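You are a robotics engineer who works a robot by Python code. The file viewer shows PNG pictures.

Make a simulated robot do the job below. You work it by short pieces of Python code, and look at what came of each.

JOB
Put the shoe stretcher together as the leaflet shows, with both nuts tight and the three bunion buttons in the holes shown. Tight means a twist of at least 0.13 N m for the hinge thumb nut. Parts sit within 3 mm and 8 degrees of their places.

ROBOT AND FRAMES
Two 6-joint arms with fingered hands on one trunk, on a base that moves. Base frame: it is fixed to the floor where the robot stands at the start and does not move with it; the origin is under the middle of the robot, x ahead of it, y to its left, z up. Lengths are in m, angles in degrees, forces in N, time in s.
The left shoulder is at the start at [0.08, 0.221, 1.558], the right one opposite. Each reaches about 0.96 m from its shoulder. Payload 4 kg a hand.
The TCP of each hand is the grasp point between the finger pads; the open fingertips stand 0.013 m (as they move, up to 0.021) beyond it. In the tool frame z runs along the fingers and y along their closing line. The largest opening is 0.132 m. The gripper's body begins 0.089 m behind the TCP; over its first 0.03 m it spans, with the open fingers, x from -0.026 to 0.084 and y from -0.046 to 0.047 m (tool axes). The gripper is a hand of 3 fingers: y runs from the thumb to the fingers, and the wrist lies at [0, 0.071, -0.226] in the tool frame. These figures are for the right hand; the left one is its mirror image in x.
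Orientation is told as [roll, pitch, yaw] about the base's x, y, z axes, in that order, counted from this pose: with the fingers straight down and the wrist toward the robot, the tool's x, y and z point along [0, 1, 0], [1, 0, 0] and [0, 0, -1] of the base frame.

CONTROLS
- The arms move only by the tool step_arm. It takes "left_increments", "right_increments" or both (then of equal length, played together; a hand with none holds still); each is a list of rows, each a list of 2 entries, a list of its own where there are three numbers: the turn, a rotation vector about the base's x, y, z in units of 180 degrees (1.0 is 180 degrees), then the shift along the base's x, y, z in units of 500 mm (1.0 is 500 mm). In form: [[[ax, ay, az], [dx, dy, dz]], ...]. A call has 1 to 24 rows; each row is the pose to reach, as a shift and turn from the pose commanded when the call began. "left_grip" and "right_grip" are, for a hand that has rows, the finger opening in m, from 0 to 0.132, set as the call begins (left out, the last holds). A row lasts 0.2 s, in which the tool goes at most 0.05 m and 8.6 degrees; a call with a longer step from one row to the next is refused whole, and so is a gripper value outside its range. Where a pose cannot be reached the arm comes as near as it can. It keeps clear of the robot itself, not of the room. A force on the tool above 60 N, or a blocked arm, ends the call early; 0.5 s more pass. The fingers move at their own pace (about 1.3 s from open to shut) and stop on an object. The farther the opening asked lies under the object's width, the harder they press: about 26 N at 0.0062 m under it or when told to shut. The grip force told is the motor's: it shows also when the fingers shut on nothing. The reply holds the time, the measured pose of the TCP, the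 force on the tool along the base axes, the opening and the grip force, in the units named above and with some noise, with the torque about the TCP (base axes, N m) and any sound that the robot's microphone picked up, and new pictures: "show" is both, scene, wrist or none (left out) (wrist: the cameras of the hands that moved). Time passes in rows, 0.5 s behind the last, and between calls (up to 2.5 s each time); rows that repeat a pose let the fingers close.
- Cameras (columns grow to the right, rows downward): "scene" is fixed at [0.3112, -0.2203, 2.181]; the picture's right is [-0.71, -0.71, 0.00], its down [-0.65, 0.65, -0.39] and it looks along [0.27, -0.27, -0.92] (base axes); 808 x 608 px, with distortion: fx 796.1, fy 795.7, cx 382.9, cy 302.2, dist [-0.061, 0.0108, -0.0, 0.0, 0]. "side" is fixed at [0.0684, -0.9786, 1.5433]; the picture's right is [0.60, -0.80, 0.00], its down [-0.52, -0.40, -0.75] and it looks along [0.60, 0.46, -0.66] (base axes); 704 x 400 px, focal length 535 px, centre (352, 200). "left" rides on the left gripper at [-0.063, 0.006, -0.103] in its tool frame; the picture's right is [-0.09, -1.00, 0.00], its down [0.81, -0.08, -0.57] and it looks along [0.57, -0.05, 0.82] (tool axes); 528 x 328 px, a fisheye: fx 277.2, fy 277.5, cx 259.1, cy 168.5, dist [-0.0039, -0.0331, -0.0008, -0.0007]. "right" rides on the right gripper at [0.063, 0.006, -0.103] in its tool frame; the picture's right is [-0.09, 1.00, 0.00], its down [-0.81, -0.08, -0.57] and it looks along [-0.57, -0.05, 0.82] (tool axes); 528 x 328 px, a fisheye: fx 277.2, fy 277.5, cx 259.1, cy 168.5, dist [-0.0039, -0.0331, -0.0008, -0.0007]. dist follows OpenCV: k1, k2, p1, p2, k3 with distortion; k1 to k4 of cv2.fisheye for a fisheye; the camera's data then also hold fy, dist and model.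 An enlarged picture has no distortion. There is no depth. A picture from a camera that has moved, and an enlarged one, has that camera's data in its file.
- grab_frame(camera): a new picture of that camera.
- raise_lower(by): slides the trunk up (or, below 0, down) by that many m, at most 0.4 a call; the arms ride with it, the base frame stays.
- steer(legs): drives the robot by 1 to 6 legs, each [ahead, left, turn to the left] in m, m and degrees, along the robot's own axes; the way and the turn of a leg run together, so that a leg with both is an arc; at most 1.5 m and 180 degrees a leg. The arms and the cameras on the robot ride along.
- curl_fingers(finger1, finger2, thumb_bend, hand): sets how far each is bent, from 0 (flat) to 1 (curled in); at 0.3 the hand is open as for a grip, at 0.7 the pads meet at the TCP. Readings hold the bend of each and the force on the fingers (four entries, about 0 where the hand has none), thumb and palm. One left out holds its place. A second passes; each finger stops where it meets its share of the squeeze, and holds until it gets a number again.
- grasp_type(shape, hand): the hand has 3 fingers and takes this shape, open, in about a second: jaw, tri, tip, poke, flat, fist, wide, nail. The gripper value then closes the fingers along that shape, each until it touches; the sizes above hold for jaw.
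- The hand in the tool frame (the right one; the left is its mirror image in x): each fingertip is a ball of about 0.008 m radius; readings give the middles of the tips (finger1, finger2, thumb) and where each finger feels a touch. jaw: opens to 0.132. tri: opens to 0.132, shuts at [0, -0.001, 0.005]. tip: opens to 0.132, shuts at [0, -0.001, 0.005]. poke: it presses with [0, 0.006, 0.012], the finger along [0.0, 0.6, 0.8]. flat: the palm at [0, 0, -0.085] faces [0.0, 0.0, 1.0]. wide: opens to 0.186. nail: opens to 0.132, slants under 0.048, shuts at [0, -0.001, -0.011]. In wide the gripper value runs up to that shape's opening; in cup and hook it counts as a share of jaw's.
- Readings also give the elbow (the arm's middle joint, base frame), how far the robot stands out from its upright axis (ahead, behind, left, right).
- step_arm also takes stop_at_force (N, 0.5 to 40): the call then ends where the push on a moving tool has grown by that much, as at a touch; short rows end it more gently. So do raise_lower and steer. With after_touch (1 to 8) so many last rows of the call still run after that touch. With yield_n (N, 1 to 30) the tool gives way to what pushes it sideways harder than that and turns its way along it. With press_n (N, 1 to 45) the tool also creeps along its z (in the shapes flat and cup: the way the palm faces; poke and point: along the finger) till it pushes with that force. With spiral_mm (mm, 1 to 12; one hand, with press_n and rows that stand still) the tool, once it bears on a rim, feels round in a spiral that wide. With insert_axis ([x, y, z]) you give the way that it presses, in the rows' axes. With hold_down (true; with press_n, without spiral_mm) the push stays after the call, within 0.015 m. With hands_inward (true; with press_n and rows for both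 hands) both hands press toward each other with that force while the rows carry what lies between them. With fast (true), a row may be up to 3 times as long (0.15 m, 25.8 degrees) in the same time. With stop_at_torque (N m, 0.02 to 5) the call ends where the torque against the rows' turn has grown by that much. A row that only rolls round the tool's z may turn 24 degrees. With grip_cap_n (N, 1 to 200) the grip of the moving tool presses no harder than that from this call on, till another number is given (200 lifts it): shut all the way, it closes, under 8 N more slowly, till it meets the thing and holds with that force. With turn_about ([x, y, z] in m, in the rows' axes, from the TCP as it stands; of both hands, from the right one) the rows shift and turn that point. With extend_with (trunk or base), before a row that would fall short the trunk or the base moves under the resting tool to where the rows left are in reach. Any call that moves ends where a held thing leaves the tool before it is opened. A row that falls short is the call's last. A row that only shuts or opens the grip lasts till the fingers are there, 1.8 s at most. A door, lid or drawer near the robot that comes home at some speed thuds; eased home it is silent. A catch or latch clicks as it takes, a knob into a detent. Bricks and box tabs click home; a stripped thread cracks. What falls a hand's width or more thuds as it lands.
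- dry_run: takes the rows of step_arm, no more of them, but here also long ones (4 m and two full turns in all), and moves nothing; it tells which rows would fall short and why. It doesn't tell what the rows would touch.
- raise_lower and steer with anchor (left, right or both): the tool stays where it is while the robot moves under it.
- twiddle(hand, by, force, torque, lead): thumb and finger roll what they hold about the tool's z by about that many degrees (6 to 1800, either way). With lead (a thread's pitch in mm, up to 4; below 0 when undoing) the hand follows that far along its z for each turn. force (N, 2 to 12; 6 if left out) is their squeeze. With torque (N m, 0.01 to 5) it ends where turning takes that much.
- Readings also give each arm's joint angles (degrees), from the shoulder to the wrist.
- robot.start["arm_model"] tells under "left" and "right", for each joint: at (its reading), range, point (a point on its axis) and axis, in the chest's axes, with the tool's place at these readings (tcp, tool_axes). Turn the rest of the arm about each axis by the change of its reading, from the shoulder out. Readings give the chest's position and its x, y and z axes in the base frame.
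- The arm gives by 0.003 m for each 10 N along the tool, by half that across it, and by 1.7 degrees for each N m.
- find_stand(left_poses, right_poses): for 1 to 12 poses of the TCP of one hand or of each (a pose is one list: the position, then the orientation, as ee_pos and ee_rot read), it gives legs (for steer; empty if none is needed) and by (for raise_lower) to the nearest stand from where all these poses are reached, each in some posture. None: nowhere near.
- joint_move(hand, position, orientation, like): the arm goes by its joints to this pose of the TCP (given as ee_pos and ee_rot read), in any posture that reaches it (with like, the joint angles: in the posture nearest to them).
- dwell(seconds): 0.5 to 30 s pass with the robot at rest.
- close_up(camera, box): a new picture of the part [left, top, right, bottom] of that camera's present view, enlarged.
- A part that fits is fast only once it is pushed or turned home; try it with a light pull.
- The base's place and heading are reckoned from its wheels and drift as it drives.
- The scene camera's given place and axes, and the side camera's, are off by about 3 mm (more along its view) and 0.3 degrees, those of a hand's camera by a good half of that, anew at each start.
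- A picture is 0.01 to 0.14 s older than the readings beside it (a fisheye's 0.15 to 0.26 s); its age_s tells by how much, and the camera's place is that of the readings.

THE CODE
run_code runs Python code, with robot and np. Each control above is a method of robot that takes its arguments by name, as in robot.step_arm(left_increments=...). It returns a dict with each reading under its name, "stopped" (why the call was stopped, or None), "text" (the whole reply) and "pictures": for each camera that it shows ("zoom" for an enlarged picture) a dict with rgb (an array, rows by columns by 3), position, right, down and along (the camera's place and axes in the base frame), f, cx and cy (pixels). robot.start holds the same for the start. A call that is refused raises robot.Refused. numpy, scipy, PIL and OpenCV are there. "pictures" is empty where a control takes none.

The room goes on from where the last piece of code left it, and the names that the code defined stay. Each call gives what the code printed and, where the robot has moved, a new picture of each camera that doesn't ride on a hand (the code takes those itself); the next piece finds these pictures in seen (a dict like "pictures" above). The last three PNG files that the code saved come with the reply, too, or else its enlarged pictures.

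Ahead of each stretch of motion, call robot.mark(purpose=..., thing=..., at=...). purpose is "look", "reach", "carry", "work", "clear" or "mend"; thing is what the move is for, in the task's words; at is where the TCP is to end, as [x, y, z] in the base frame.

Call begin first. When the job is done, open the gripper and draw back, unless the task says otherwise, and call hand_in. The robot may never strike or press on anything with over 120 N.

Request:
begin()

```text
The code runs in /workdir/runs/start0.
time: 0.0
left_ee_pos: [0.5641, -0.0637, 0.9867]
left_ee_rot: [0.0, 0.1, 0.0]
left_force: [0.2, 1.3, -0.3]
left_moment: [0.05, -0.03, -0.01]
left_gripper_width: 0.1319
left_grasp_force: 0.0
left_shape: jaw
left_bend: [0.3, 0.3, 0.3]
left_finger forces: [0.1, 0.1, 0.0, 0.0, 0.0, 0.0]
left_fingertips: [[-0.0115, 0.0743, 0.0048], [0.0117, 0.0737, 0.0053], [0.0002, -0.075, 0.0045]]
left_joint angles: [-27.3, 45.1, 0.0, 33.2, 18.7, -113.7, 29.4]
left_elbow: [0.3386, 0.0874, 1.3212]
right_ee_pos: [0.5993, -0.223, 0.9421]
right_ee_rot: [-0.1, 0.0, 0.0]
right_force: [0.0, 0.0, 0.4]
right_moment: [-0.02, 0.02, 0.01]
right_gripper_width: 0.1317
right_grasp_force: 0.0
right_shape: jaw
right_bend: [0.3, 0.3, 0.3]
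right_finger forces: [0.1, 0.0, 0.0, 0.0, 0.0, 0.1]
right_fingertips: [[0.0126, 0.074, 0.0061], [-0.0119, 0.0733, 0.005], [-0.0005, -0.0755, 0.0049]]
right_joint angles: [0.0, 38.8, 0.0, 37.3, 0.0, -115.9, 0.0]
right_elbow: [0.346, -0.2192, 1.2888]
trunk travel left (down, up): [-0.811, 0.029]
robot x, y, heading: [-0.0008, -0.002, 0.1]
stands out: [0.726, 0.29, 0.316, 0.294]
chest position: [0.0046, -0.0005, 1.558]
chest axes: [[1.0, 0.0, -0.0035], [0.0, 1.0, 0.0008], [0.0035, -0.0008, 1.0]]
at 0 s; pictures: scene, side
```

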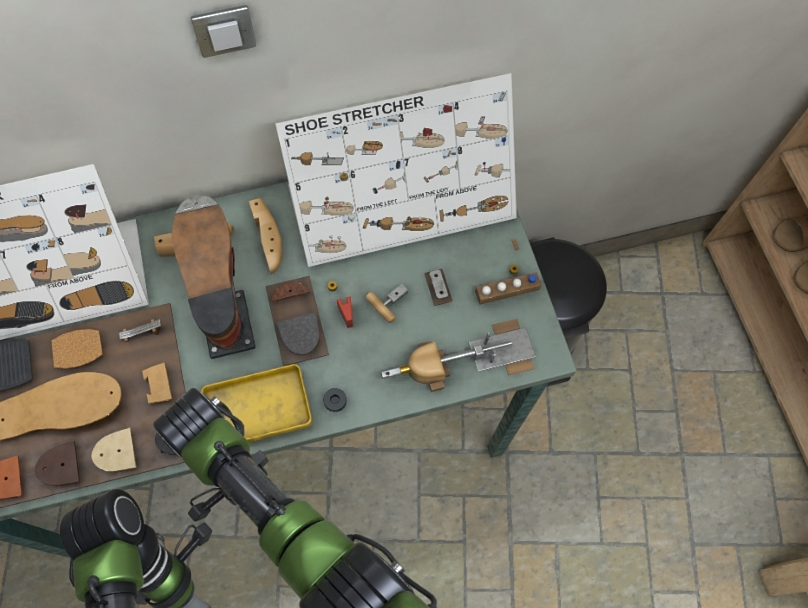

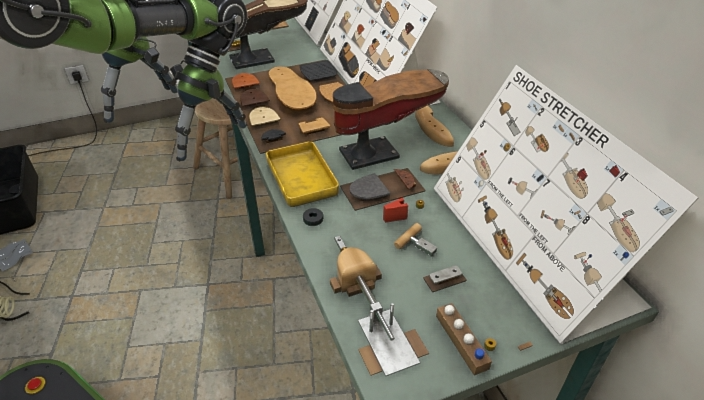

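```python
from PIL import Image
import cv2
def save(p,name):
    Image.fromarray(p['rgb'] if isinstance(p,dict) else p).save(name)
r=robot.close_up(camera='scene',box=[270,65,530,275]); print(r['text']); 
z=r['pictures']['zoom']; print(z['rgb'].shape, {k:v for k,v in z.items() if k!='rgb'})
save(z,'a.png')
r=robot.close_up(camera='side',box=[425,55,704,350]); save(r['pictures']['zoom'],'b.png')
print(robot.start.keys())
print(robot.start['arm_model'])
```

```text
2.87 times; it has an f, cx and cy of its own
(609, 808, 3) {'position': array([ 0.3112, -0.2203,  2.181 ]), 'right': array([-0.7062, -0.7081,  0.    ]), 'down': array([-0.6532,  0.6514, -0.386 ]), 'along': array([ 0.2733, -0.2725, -0.9225]), 'f': 2288.5, 'cx': 354.2, 'cy': 687.3, 'age_s': 0.056}
dict_keys(['stopped', 'text', 'time', 'left_ee_pos', 'left_ee_rot', 'left_force', 'left_moment', 'left_gripper_width', 'left_grasp_force', 'left_shape', 'left_bend', 'left_finger forces', 'left_fingertips', 'left_joint angles', 'left_elbow', 'right_ee_pos', 'right_ee_rot', 'right_force', 'right_moment', 'right_gripper_width', 'right_grasp_force', 'right_shape', 'right_bend', 'right_finger forces', 'right_fingertips', 'right_joint angles', 'right_elbow', 'trunk travel left (down, up)', 'robot x, y, heading', 'stands out', 'chest position', 'chest axes', 'pictures', 'arm_model'])
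{'left': {'at': [-27.3, 45.09, 0.0, 33.22, 18.7, -113.74, 29.36], 'range': [[-107.0, 107.0], [-66.0, 124.0], [0.0, 0.0], [2.0, 147.0], [-164.0, 164.0], [-115.0, 115.0], [-172.0, 172.0]], 'point': [[0.0742, 0.2222, 0.1038], [0.0745, 0.2221, 0.0002], [0.1456, 0.1855, -0.0789], [0.3352, 0.0878, -0.2366], [0.4238, 0.0422, -0.2956], [0.6264, -0.0623, -0.3419], [0.5817, -0.0623, -0.3958]], 'axis': [[-0.0035, 0.0008, 1.0], [-0.4586, -0.8887, -0.0009], [0.0, 0.0, 0.0], [-0.4586, -0.8887, -0.0009], [-0.8709, 0.4493, 0.1991], [-0.3778, -0.8712, 0.3134], [0.6383, 0.0001, 0.7698]], 'slides': [False, False, False, False, False, False, False], 'tcp': [0.557, -0.0624, -0.5679], 'tool_axes': [[0.0004, 1.0, -0.0005], [1.0, -0.0004, 0.0059], [0.0059, -0.0005, -1.0]]}, 'right': {'at': [0.0, 38.79, 0.0, 37.26, 0.0, -115.92, 0.0], 'range': [[-107.0, 107.0], [-66.0, 124.0], [0.0, 0.0], [2.0, 147.0], [-164.0, 164.0], [-115.0, 115.0], [-172.0, 172.0]], 'point': [[0.0742, -0.2194, 0.1042], [0.0745, -0.2195, 0.0006], [0.1453, -0.2196, -0.0869], [0.34, -0.2198, -0.267], [0.4372, -0.2198, -0.3299], [0.6632, -0.2199, -0.3851], [0.6185, -0.2199, -0.439]], 'axis': [[0.0035, -0.0008, -1.0], [0.0, -1.0, 0.0008], [0.0, 0.0, 0.0], [0.0, -1.0, 0.0008], [0.9714, -0.0002, -0.2376], [0.0, -1.0, 0.0009], [-0.6383, -0.0007, -0.7698]], 'slides': [False, False, False, False, False, False, False], 'tcp': [0.5938, -0.2201, -0.6111], 'tool_axes': [[0.0, 1.0, -0.0009], [1.0, 0.0, 0.0058], [0.0058, -0.0009, -1.0]]}}
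at 0 s; pictures: a.png, b.png
```

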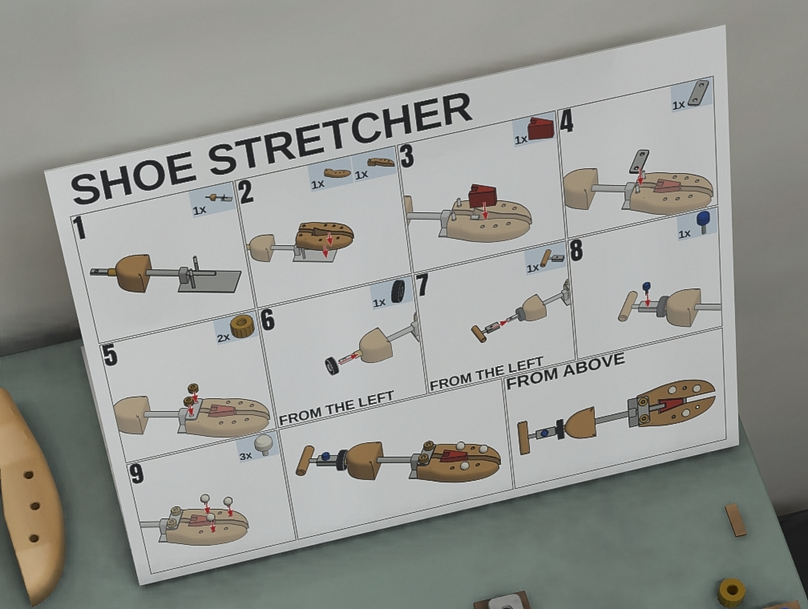

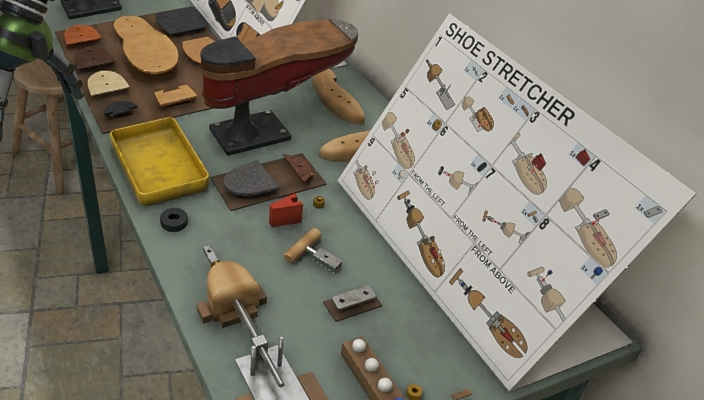

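```python
def zoom(cam,box,name=None):
    r=robot.close_up(camera=cam,box=box); z=r['pictures']['zoom']
    if name: save(z,name)
    return z
zoom('scene',[280,110,400,200],'a.png')
zoom('scene',[395,85,520,180],'b.png')
zoom('scene',[295,165,420,265],'c.png')
```

```text
at 0 s; pictures: a.png, b.png, c.png
```

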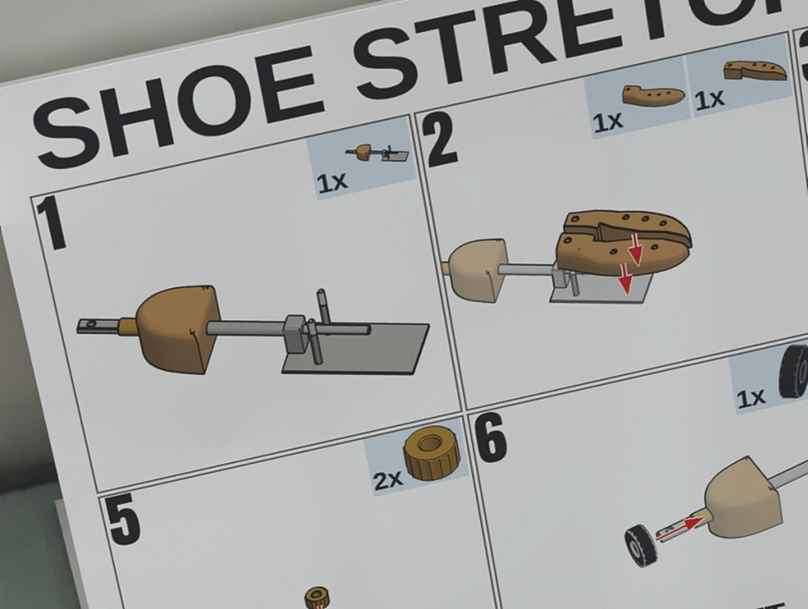

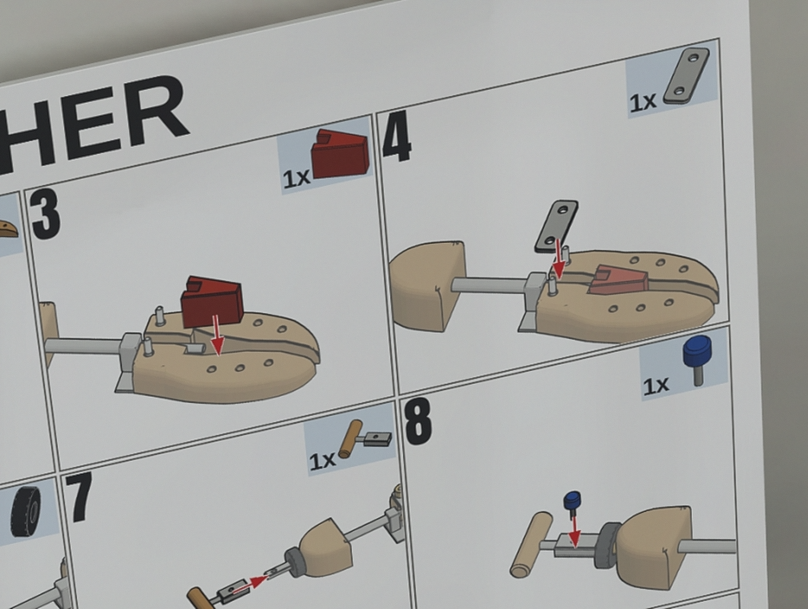

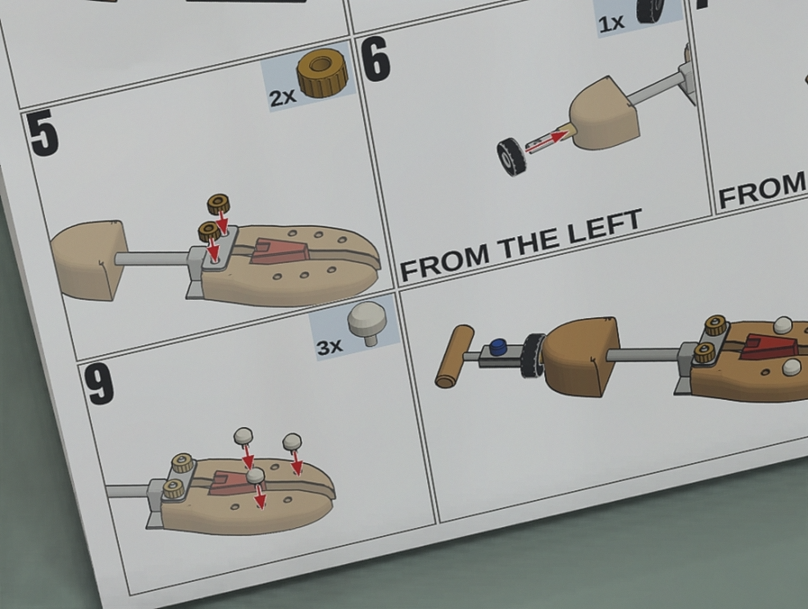

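```python
zoom('scene',[400,135,520,225],'a.png')
zoom('scene',[435,175,520,240],'b.png')
zoom('scene',[355,190,445,255],'c.png')
```

```text
at 0 s; pictures: a.png, b.png, c.png
```

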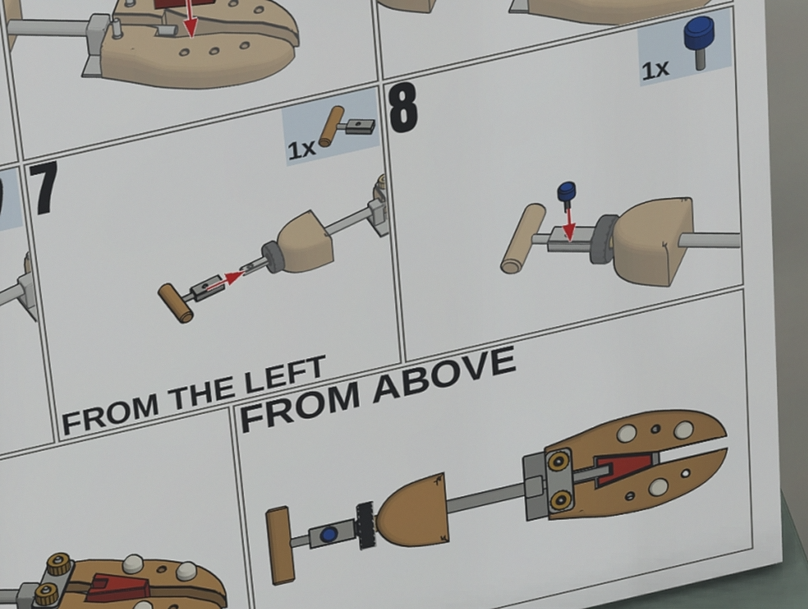

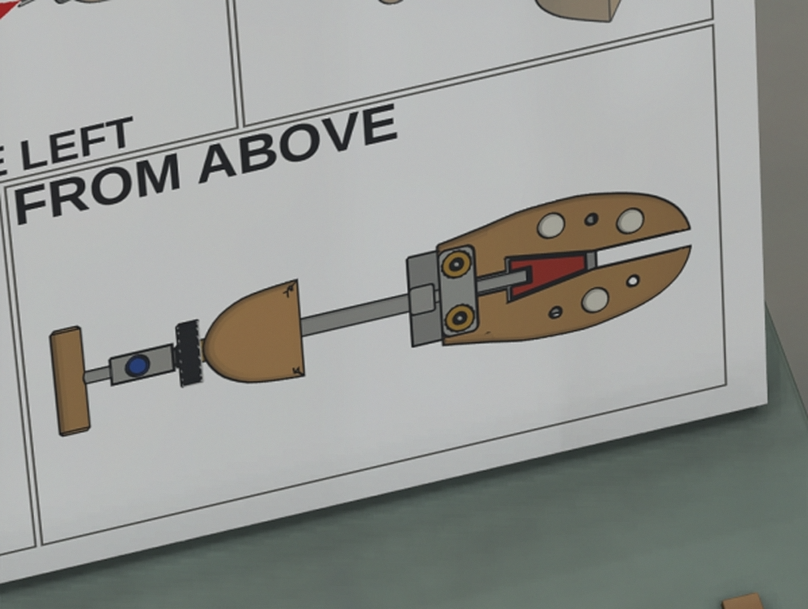

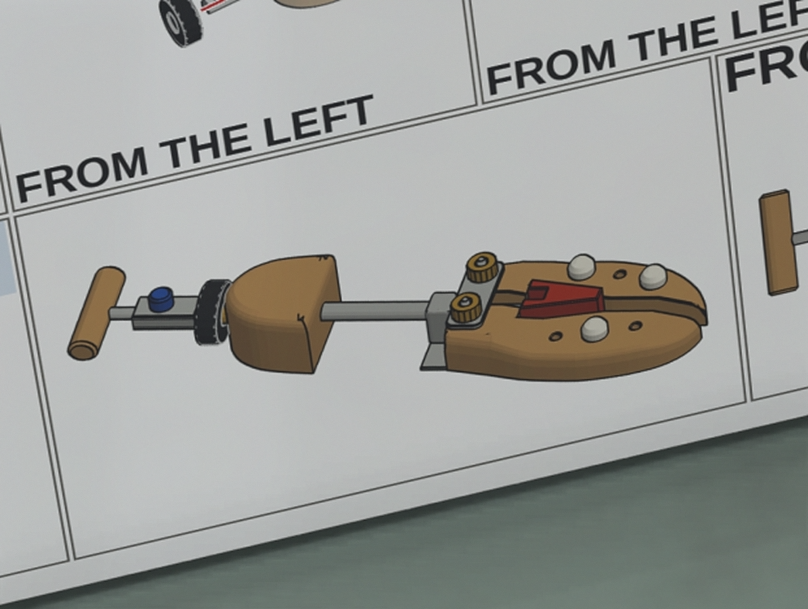

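```python
zoom('scene',[370,300,550,410],'a.png')
zoom('scene',[310,250,460,340],'b.png')
zoom('scene',[140,180,300,300],'c.png')
```

```text
at 0 s; pictures: a.png, b.png, c.png
```

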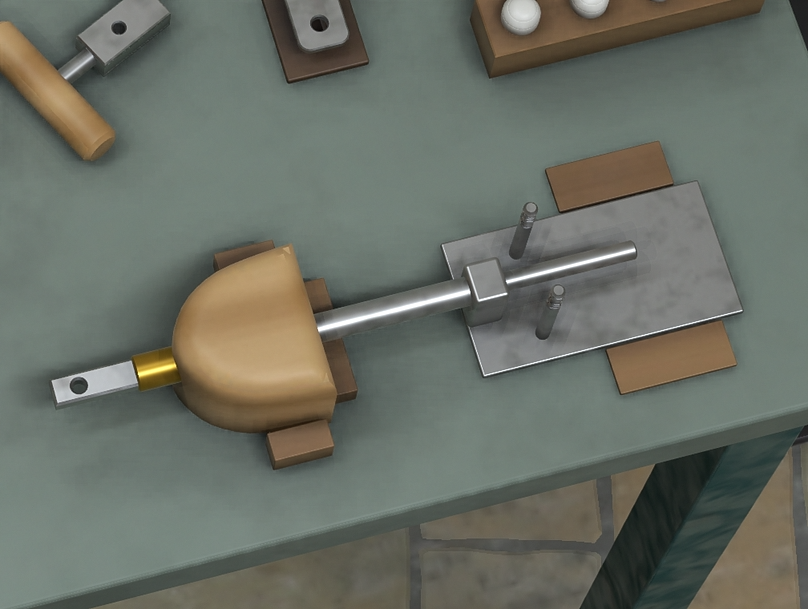

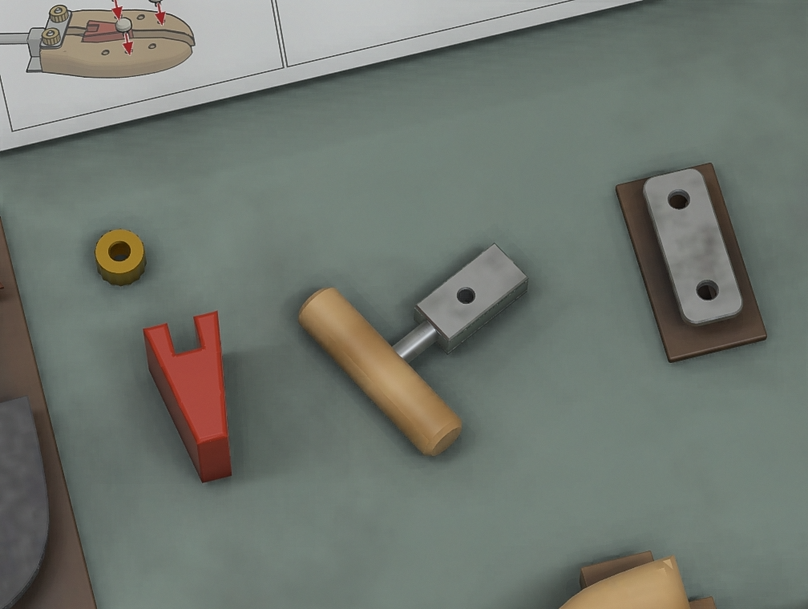

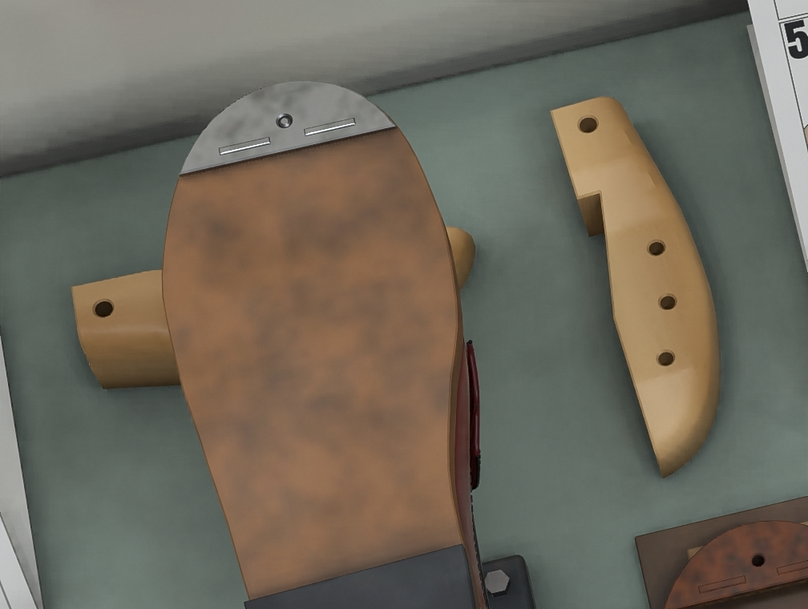

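```python
zoom('side',[300,225,460,385],'a.png')
zoom('side',[370,185,490,295],'b.png')
zoom('side',[420,285,550,385],'c.png')
```

```text
at 0 s; pictures: a.png, b.png, c.png
```

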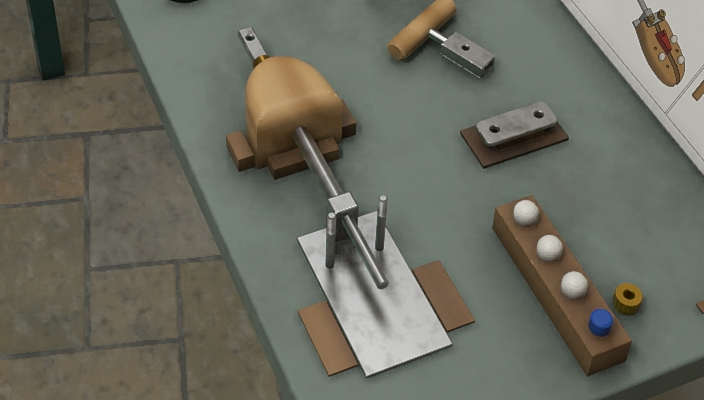

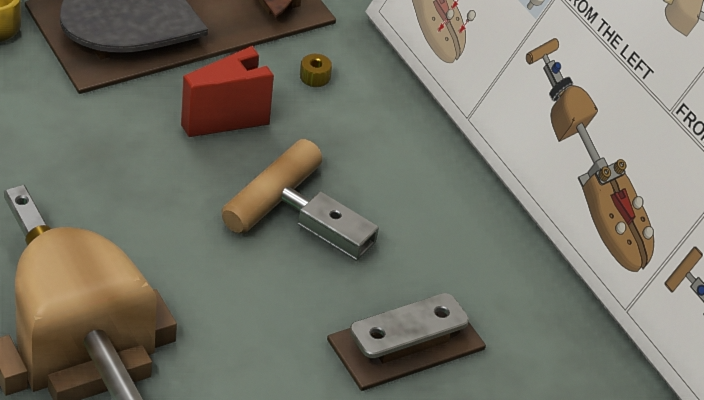

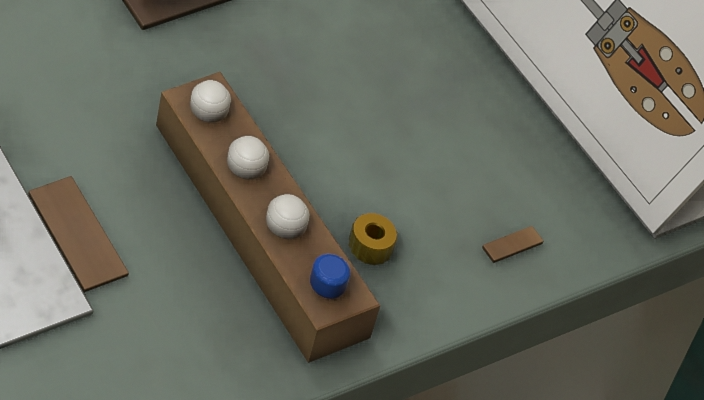

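```python
Z={}
def zm(key,cam,box,name=None):
    z=zoom(cam,box,name); Z[key]=z; return z
def ray(p,u,v):
    x=(u-p['cx'])/p['f']; y=(v-p['cy'])/p.get('fy',p['f'])
    if p.get('dist') is not None:
        K=np.array([[p['f'],0,p['cx']],[0,p.get('fy',p['f']),p['cy']],[0,0,1.]])
        pt=np.array([[[u,v]]],float); D=np.array(p['dist'],float)
        if len(D)==4: x,y=cv2.fisheye.undistortPoints(pt,K,D)[0,0]
        else: x,y=cv2.undistortPoints(pt,K,D)[0,0]
    d=np.array(p['right'])*x+np.array(p['down'])*y+np.array(p['along'])
    return np.array(p['position'],float),d/np.linalg.norm(d)
def onz(p,u,v,z):
    o,d=ray(p,u,v); return o+d*(z-o[2])/d[2]
def tri(*obs):
    A=np.zeros((3,3));b=np.zeros(3);rs=[]
    for p,u,v in obs:
        o,d=ray(p,u,v); M=np.eye(3)-np.outer(d,d); A+=M;b+=M@o; rs.append((o,M))
    X=np.linalg.solve(A,b)
    return X,[round(float(np.linalg.norm(M@(X-o)))*1000,2) for o,M in rs]
def proj(p,X):
    X=np.atleast_2d(X)-np.array(p['position'])
    c=np.stack([X@np.array(p['right']),X@np.array(p['down']),X@np.array(p['along'])],1)
    if p.get('dist') is not None:
        K=np.array([[p['f'],0,p['cx']],[0,p.get('fy',p['f']),p['cy']],[0,0,1.]]);D=np.array(p['dist'],float)
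        if len(D)==4: return cv2.fisheye.projectPoints(c[:,None,:],np.zeros(3),np.zeros(3),K,D)[0][:,0]
        return cv2.projectPoints(c,np.zeros(3),np.zeros(3),K,D)[0][:,0]
    return np.stack([p['cx']+p['f']*c[:,0]/c[:,2],p['cy']+p['f']*c[:,1]/c[:,2]],1)
np.set_printoptions(precision=4,suppress=True,linewidth=150)
zm('s_fr','scene',[440,305,545,385],'a.png')
zm('d_fr','side',[335,295,452,380],'b.png')
for k in Z: print(k,Z[k]['rgb'].shape,{a:b for a,b in Z[k].items() if a!='rgb'})
print({a:b for a,b in robot.start['pictures']['scene'].items() if a!='rgb'})
```

```text
s_fr (609, 808, 3) {'position': array([ 0.3112, -0.2203,  2.181 ]), 'right': array([-0.7062, -0.7081,  0.    ]), 'down': array([-0.6532,  0.6514, -0.386 ]), 'along': array([ 0.2733, -0.2725, -0.9225]), 'f': 6038.2, 'cx': -429.5, 'cy': -21.2, 'age_s': 0.056}
d_fr (400, 704, 3) {'position': array([ 0.0684, -0.9786,  1.5433]), 'right': array([ 0.6041, -0.7969,  0.    ]), 'down': array([-0.5237, -0.3971, -0.7537]), 'along': array([ 0.6006,  0.4553, -0.6573]), 'f': 2519.1, 'cx': 156.7, 'cy': -447.1, 'age_s': 0.059}
{'position': array([ 0.3112, -0.2203,  2.181 ]), 'right': array([-0.7062, -0.7081,  0.    ]), 'down': array([-0.6532,  0.6514, -0.386 ]), 'along': array([ 0.2733, -0.2725, -0.9225]), 'f': 796.1, 'cx': 382.9, 'cy': 302.2, 'fy': 795.7, 'dist': array([-0.061 ,  0.0108, -0.    ,  0.    ,  0.    ]), 'model': 'radial', 'age_s': 0.056}
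at 0 s; pictures: a.png, b.png
```

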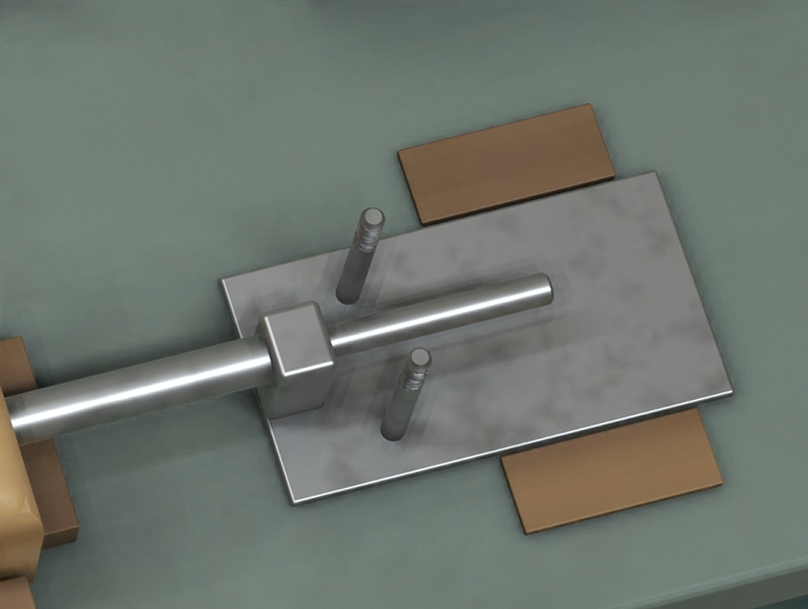

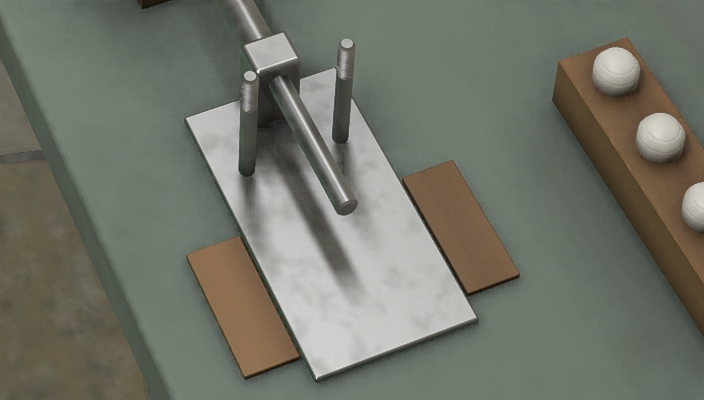

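```python
a,b=Z['s_fr'],Z['d_fr']
for n,p,q in [('plate heel-far',(221,279),(335,68)),('plate heel-near',(294,502),(185,120)),('toe-far',(657,171),(478,320)),('toe-near',(733,392),(316,379)),
 ('stud far top',(373,216),(347,43)),('stud near top',(420,357),(250,76)),('stud far base',(348,294),(340,138)),('stud near base',(393,431),(247,170)),('rod end',(548,288),(347,206)),
 ('pad',(591,103),(520,274)),('pad2',(722,484),(246,377)),('blocktop',(297,339),(272,52))]:
    print(n,*tri((a,*p),(b,*q)))
zm('s_mid','scene',[320,265,415,335],'a.png')
zm('d_mid','side',[375,192,480,262],'b.png')
zm('d_half','side',[395,90,480,185],'c.png')
```

```text
plate heel-far [ 0.5557 -0.6864  0.8006] [3.57, 3.57]
plate heel-near [ 0.5048 -0.6567  0.8006] [3.3, 3.3]
toe-far [ 0.4991 -0.7823  0.8008] [3.25, 3.25]
toe-near [ 0.4486 -0.7519  0.8011] [3.17, 3.17]
stud far top [ 0.5315 -0.7049  0.8544] [3.31, 3.31]
stud near top [ 0.5004 -0.6867  0.8543] [3.32, 3.32]
stud far base [ 0.5312 -0.7051  0.8011] [3.52, 3.52]
stud near base [ 0.5002 -0.6868  0.8013] [3.63, 3.63]
rod end [ 0.4946 -0.7313  0.8257] [3.42, 3.42]
pad [ 0.5224 -0.7843  0.801 ] [3.36, 3.36]
pad2 [ 0.4356 -0.7329  0.8002] [3.47, 3.47]
blocktop [ 0.5273 -0.6773  0.8322] [3.54, 3.54]
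at 0 s; pictures: a.png, b.png, c.png
```

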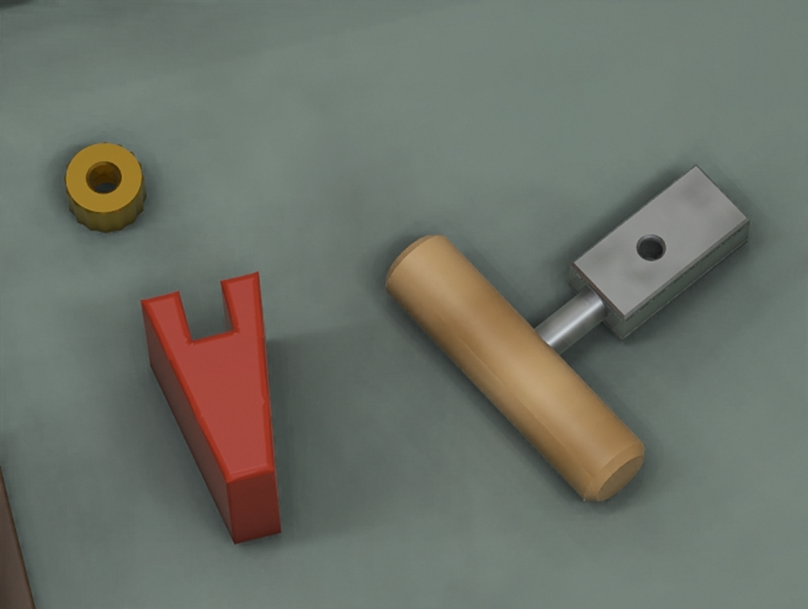

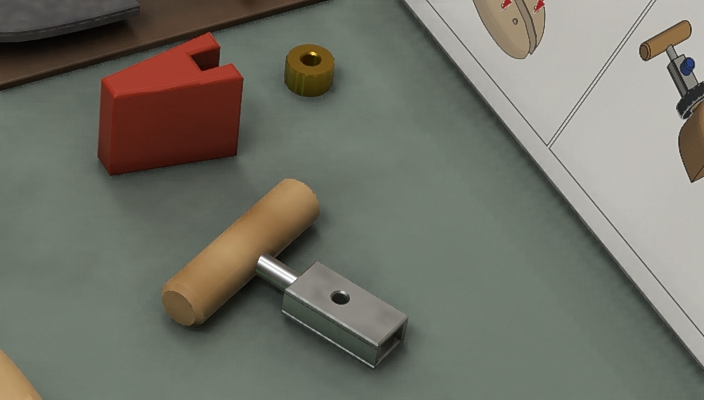

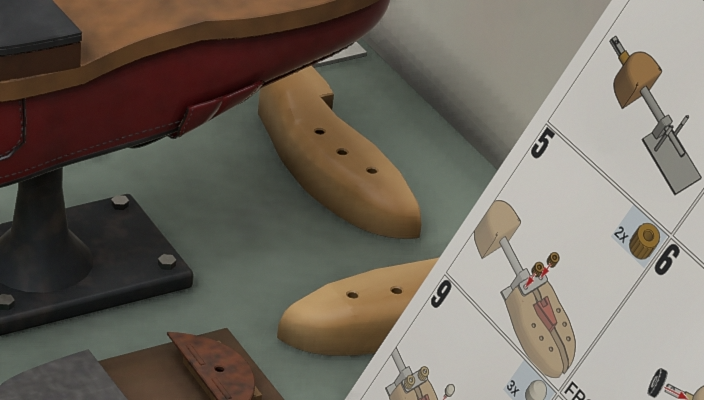

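```python
a,b=Z['s_mid'],Z['d_mid']
for n,p,q in [('nut1 top',(104,177),(311,58)),('wedge tipR top',(274,469),(114,97)),('wedge tipL top',(227,481),(102,80)),('wedge tipR bot',(281,532),(110,174)),('wedge backR',(259,272),(243,79)),('wedge backL',(142,300),(211,32)),
 ('handle hole',(651,247),(340,297)),('sock c1',(697,166),(408,317)),('sock c2',(749,221),(376,346)),('sock c3',(625,315),(286,290)),('sock c4',(573,262),(317,262)),('bar end',(621,477),(179,306))]:
    print(n,*tri((a,*p),(b,*q)))
zm('s_halfA','scene',[230,190,320,280],'a.png')
zm('s_halfB','scene',[145,195,255,280],'b.png')
zm('s_rack','scene',[465,230,555,310],'c.png')
```

```text
nut1 top [ 0.8138 -0.5858  0.8096] [4.71, 4.71]
wedge tipR top [ 0.7286 -0.5569  0.8364] [4.21, 4.21]
wedge tipL top [ 0.734  -0.5481  0.8356] [4.28, 4.28]
wedge tipR bot [ 0.7284 -0.5569  0.7999] [4.48, 4.48]
wedge backR [ 0.764  -0.5868  0.8356] [4.27, 4.27]
wedge backL [ 0.7773 -0.5645  0.8361] [4.67, 4.67]
handle hole [ 0.715  -0.6584  0.8122] [4.11, 4.11]
sock c1 [ 0.7221 -0.6802  0.8104] [4.23, 4.23]
sock c2 [ 0.7045 -0.6787  0.8105] [4.05, 4.05]
sock c3 [ 0.7073 -0.6425  0.8122] [3.76, 3.76]
sock c4 [ 0.7246 -0.6436  0.812 ] [4.04, 4.04]
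bar end [ 0.6825 -0.6161  0.8082] [4.2, 4.2]
at 0 s; pictures: a.png, b.png, c.png
```

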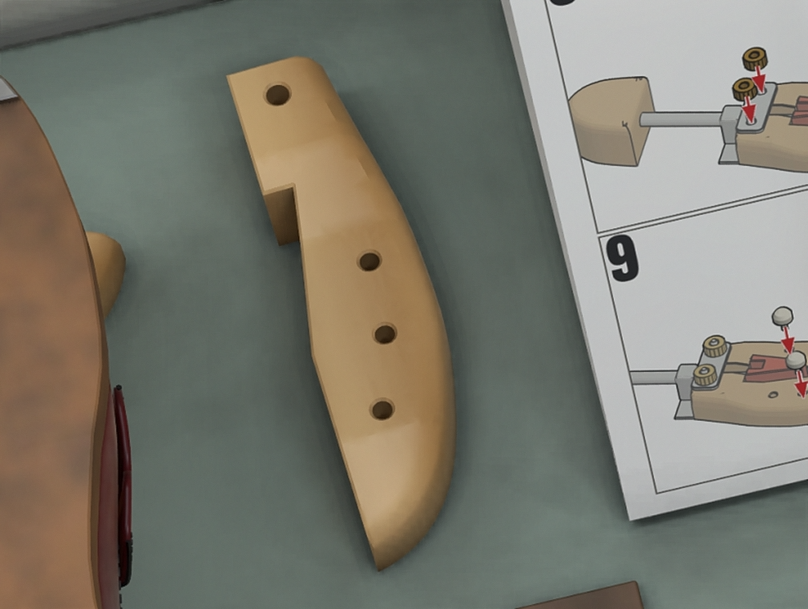

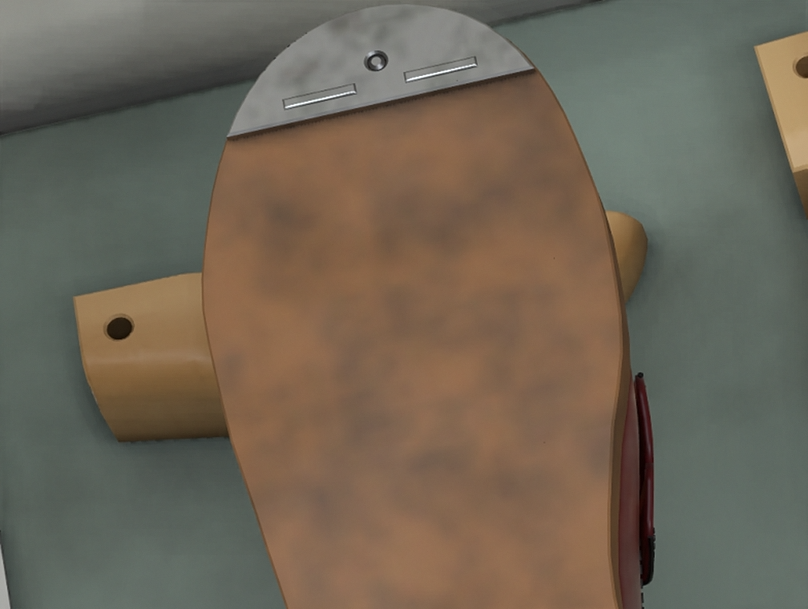

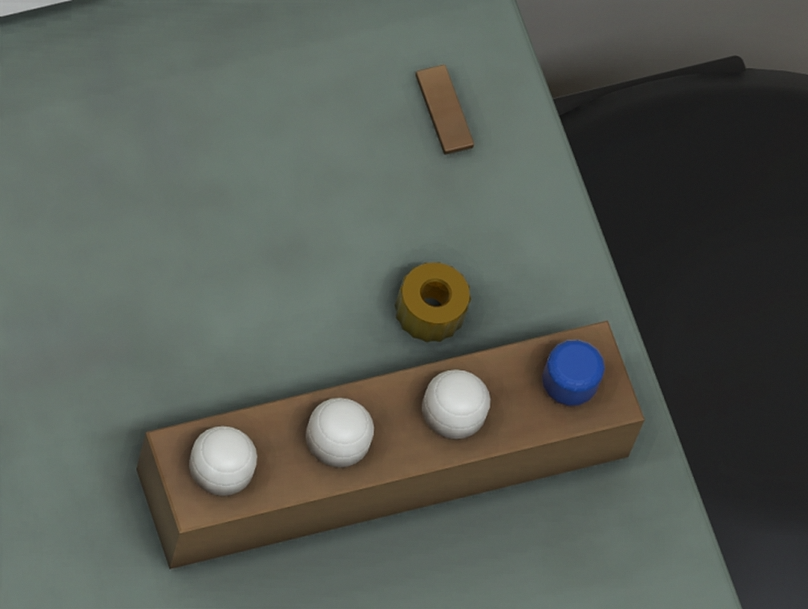

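```python
for c,n in (('left','a.png'),('right','b.png')):
    r=robot.grab_frame(camera=c); p=r['pictures'][c]; Z['start_'+c]=p
    Image.fromarray(p['rgb']).resize((1056,656),Image.LANCZOS).save(n)
    print({a:b for a,b in p.items() if a!='rgb'})
zm('d_shoe','side',[320,50,490,185],'c.png')
```

```text
{'position': array([ 0.5704, -0.1266,  1.0899]), 'right': array([-0.9958, -0.0915,  0.0013]), 'down': array([-0.074 ,  0.8144,  0.5755]), 'along': array([-0.0537,  0.5731, -0.8178]), 'f': 277.2, 'cx': 259.1, 'cy': 168.5, 'fy': 277.5, 'dist': array([-0.0039, -0.0331, -0.0008, -0.0007]), 'model': 'fisheye', 'age_s': 0.184}
{'position': array([ 0.6074, -0.1587,  1.0445]), 'right': array([ 0.9959, -0.0909, -0.002 ]), 'down': array([-0.0732, -0.8148,  0.5751]), 'along': array([-0.0538, -0.5726, -0.818 ]), 'f': 277.2, 'cx': 259.1, 'cy': 168.5, 'fy': 277.5, 'dist': array([-0.0039, -0.0331, -0.0008, -0.0007]), 'model': 'fisheye', 'age_s': 0.166}
at 0 s; pictures: a.png, b.png, c.png
```

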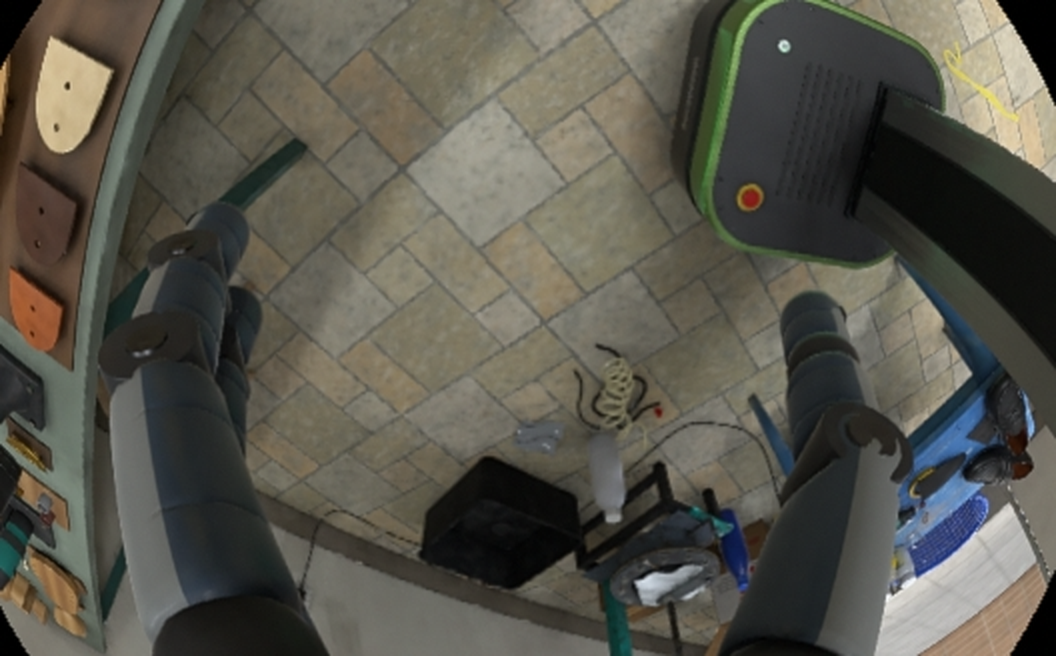

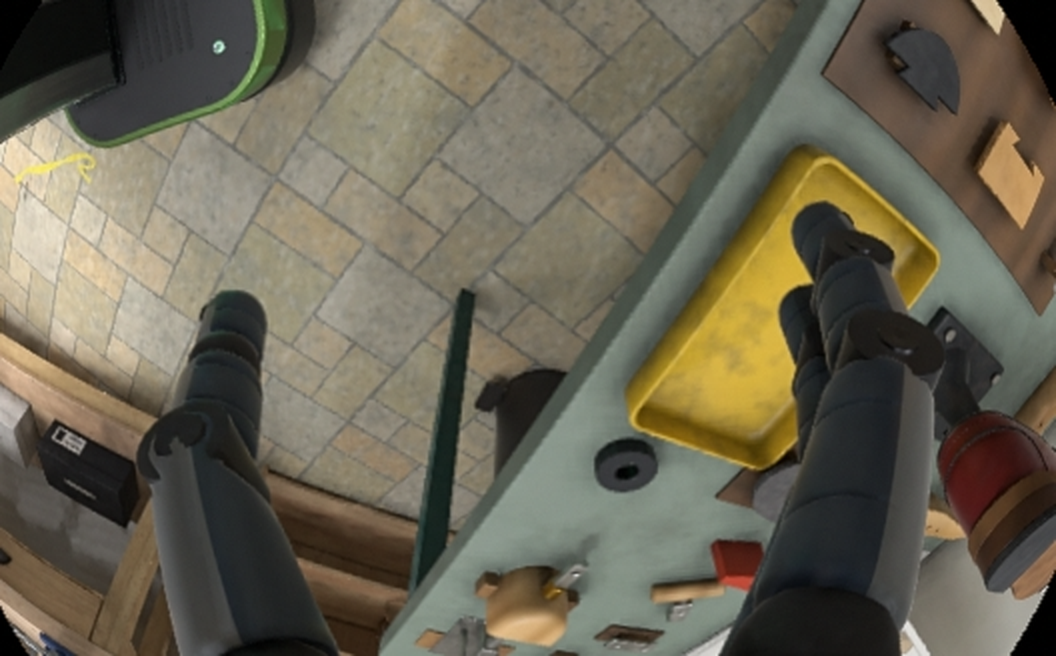

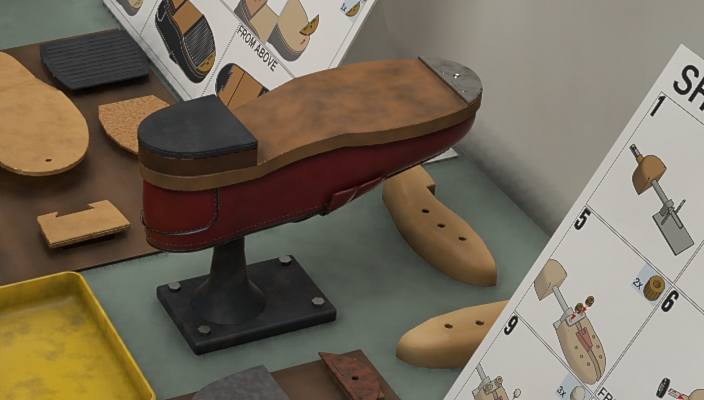

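```python
TH=np.radians(-30.5)
RB=np.array([[np.cos(TH),-np.sin(TH),0],[np.sin(TH),np.cos(TH),0],[0,0,1]])
toB=lambda X: np.asarray(X)@RB
frB=lambda X: np.asarray(X)@RB.T
S0=robot.start['pictures']['scene']; D0=robot.start['pictures']['side']
def T(n,*o):
    X,e=tri(*o); print(n,X,'B',toB(X),e); return X
T('A hole3',(Z['s_halfA'],382,409),(Z['d_half'],352,295))
T('A hole2',(Z['s_halfA'],385,334),(Z['d_half'],397,291))
T('A tip',(Z['s_halfA'],379,569),(Z['d_half'],278,339))
T('shoe screw',(Z['s_halfB'],375,61),(Z['d_shoe'],457,76))
T('shoe plateR',(Z['s_halfB'],535,69),(Z['d_shoe'],468,103))
T('shoe plateL',(Z['s_halfB'],227,138),(Z['d_shoe'],418,57))
T('leaf TL',(S0,277,123),(D0,516,65))
T('leaf TR',(S0,512,74),(D0,698,199))
T('leaf BL',(S0,310,266),(D0,434,197))
T('leaf BR',(S0,517,218),(D0,563,343))
T('heel',(S0,212,315),(D0,351,95))
T('ring',(S0,335,398),(D0,313,215))
for n,p in [('table FR',(575,373)),('table F',(190,470)),('back',(140,215)),('back2',(280,183))]: print(n,toB(onz(S0,*p,0.798)))
for n,p in [('A hinge',(277,95)),('A h1',(369,261)),('A h2',(385,334)),('A h3',(382,409)),('A corner',(227,74))]: print(n,toB(onz(Z['s_halfA'],*p,0.833)))
print('B hinge',toB(onz(Z['s_halfB'],119,327,0.836)), toB(onz(Z['s_halfB'],74,297,0.836)))
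for p in [(319,131),(342,152),(372,170),(420,237),(333,97)]: print('B side',[toB(onz(Z['d_half'],*p,z)) for z in (0.80,0.825,0.835)])
def ortho(p,z,a0,a1,l0,l1,res=0.001):
    A=np.arange(a1,a0,-res);L=np.arange(l1,l0,-res)
    LL,AA=np.meshgrid(L,A); P=frB(np.stack([AA.ravel(),LL.ravel(),np.full(AA.size,z)],1))
    uv=proj(p,P).astype(np.float32).reshape(*AA.shape,2)
    return cv2.remap(p['rgb'],uv[...,0],uv[...,1],cv2.INTER_CUBIC)
im=ortho(S0,0.798,0.6,1.3,-0.55,0.45).copy()
for a_ in np.arange(0.6,1.3,0.1): y=int((1.3-a_)*1000); cv2.line(im,(0,y),(999,y),(0,255,255),1); cv2.putText(im,'%.1f'%a_,(2,y-2),0,0.5,(0,0,255))
for l_ in np.arange(-0.5,0.45,0.1): x=int((0.45-l_)*1000); cv2.line(im,(x,0),(x,699),(0,255,255),1); cv2.putText(im,'%.1f'%l_,(x+2,12),0,0.5,(0,0,255))
save(im,'a.png')
```

```text
A hole3 [ 0.9419 -0.5498  0.8254] B [1.0907 0.0043 0.8254] [4.75, 4.75]
A hole2 [ 0.9595 -0.5667  0.825 ] B [ 1.1143 -0.0013  0.825 ] [5.09, 5.09]
A tip [ 0.9174 -0.5219  0.798 ] B [1.0554 0.016  0.798 ] [4.73, 4.73]
shoe screw [ 1.0385 -0.4829  0.9697] B [1.1398 0.111  0.9697] [5.32, 5.32]
shoe plateR [ 1.0093 -0.5092  0.969 ] B [1.1281 0.0735 0.969 ] [5.13, 5.13]
shoe plateL [ 1.0477 -0.4436  0.9691] B [1.1278 0.1496 0.9691] [5.28, 5.28]
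leaf TL [ 1.0035 -0.6584  1.0642] B [ 1.1988 -0.058   1.0642] [3.7, 3.7]
leaf TR [ 0.7918 -1.0193  1.0618] B [ 1.1996 -0.4764  1.0618] [3.59, 3.59]
leaf BL [ 0.88   -0.5873  0.7817] B [ 1.0563 -0.0594  0.7817] [0.16, 0.16]
leaf BR [ 0.664  -0.9451  0.8046] B [ 1.0518 -0.4773  0.8046] [5.51, 5.51]
heel [ 0.8611 -0.368   0.9625] B [0.9287 0.12   0.9625] [6.3, 6.3]
ring [ 0.6492 -0.436   0.8117] B [ 0.7807 -0.0462  0.8117] [3.39, 3.39]
table FR [ 0.7176 -0.4802  0.798 ]
table F [0.7172 0.2281 0.798 ]
back [1.2425 0.2447 0.798 ]
back2 [ 1.2441 -0.04    0.798 ]
A hinge [1.1877 0.0144 0.833 ]
A h1 [ 1.1283 -0.0007  0.833 ]
A h2 [ 1.1044 -0.0005  0.833 ]
A h3 [1.0814 0.0049 0.833 ]
A corner [1.198 0.027 0.833]
B hinge [1.1536 0.2069 0.836 ] [1.1655 0.2172 0.836 ]
B side [array([1.1781, 0.1871, 0.8   ]), array([1.1571, 0.1536, 0.825 ]), array([1.1488, 0.1402, 0.835 ])]
B side [array([1.1797, 0.1616, 0.8   ]), array([1.1587, 0.129 , 0.825 ]), array([1.1503, 0.116 , 0.835 ])]
B side [array([1.1867, 0.138 , 0.8   ]), array([1.1655, 0.1062, 0.825 ]), array([1.157 , 0.0935, 0.835 ])]
B side [array([1.1781, 0.0681, 0.8   ]), array([1.1572, 0.0386, 0.825 ]), array([1.1488, 0.0269, 0.835 ])]
B side [array([1.2045, 0.2177, 0.8   ]), array([1.1827, 0.1832, 0.825 ]), array([1.174 , 0.1694, 0.835 ])]
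at 0 s; pictures: a.png
```

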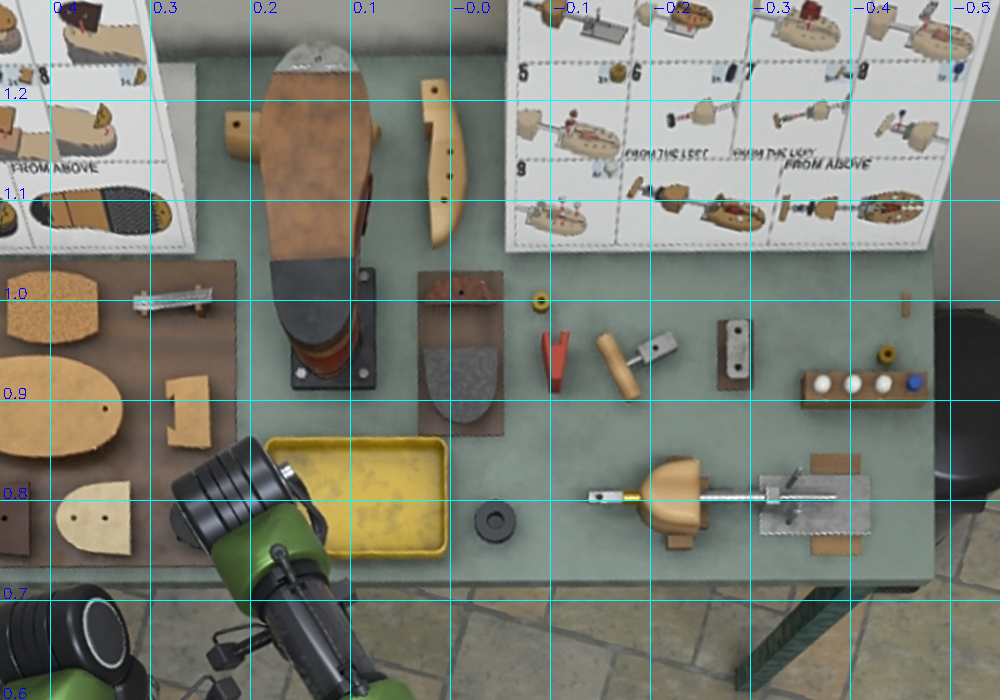

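```python
zm('d_hand','side',[60,0,330,175],'a.png')
zm('s_hand','scene',[40,380,330,608],'b.png')
zm('s_gap','scene',[60,150,290,340],'c.png')
```

```text
at 0 s; pictures: a.png, b.png, c.png
```

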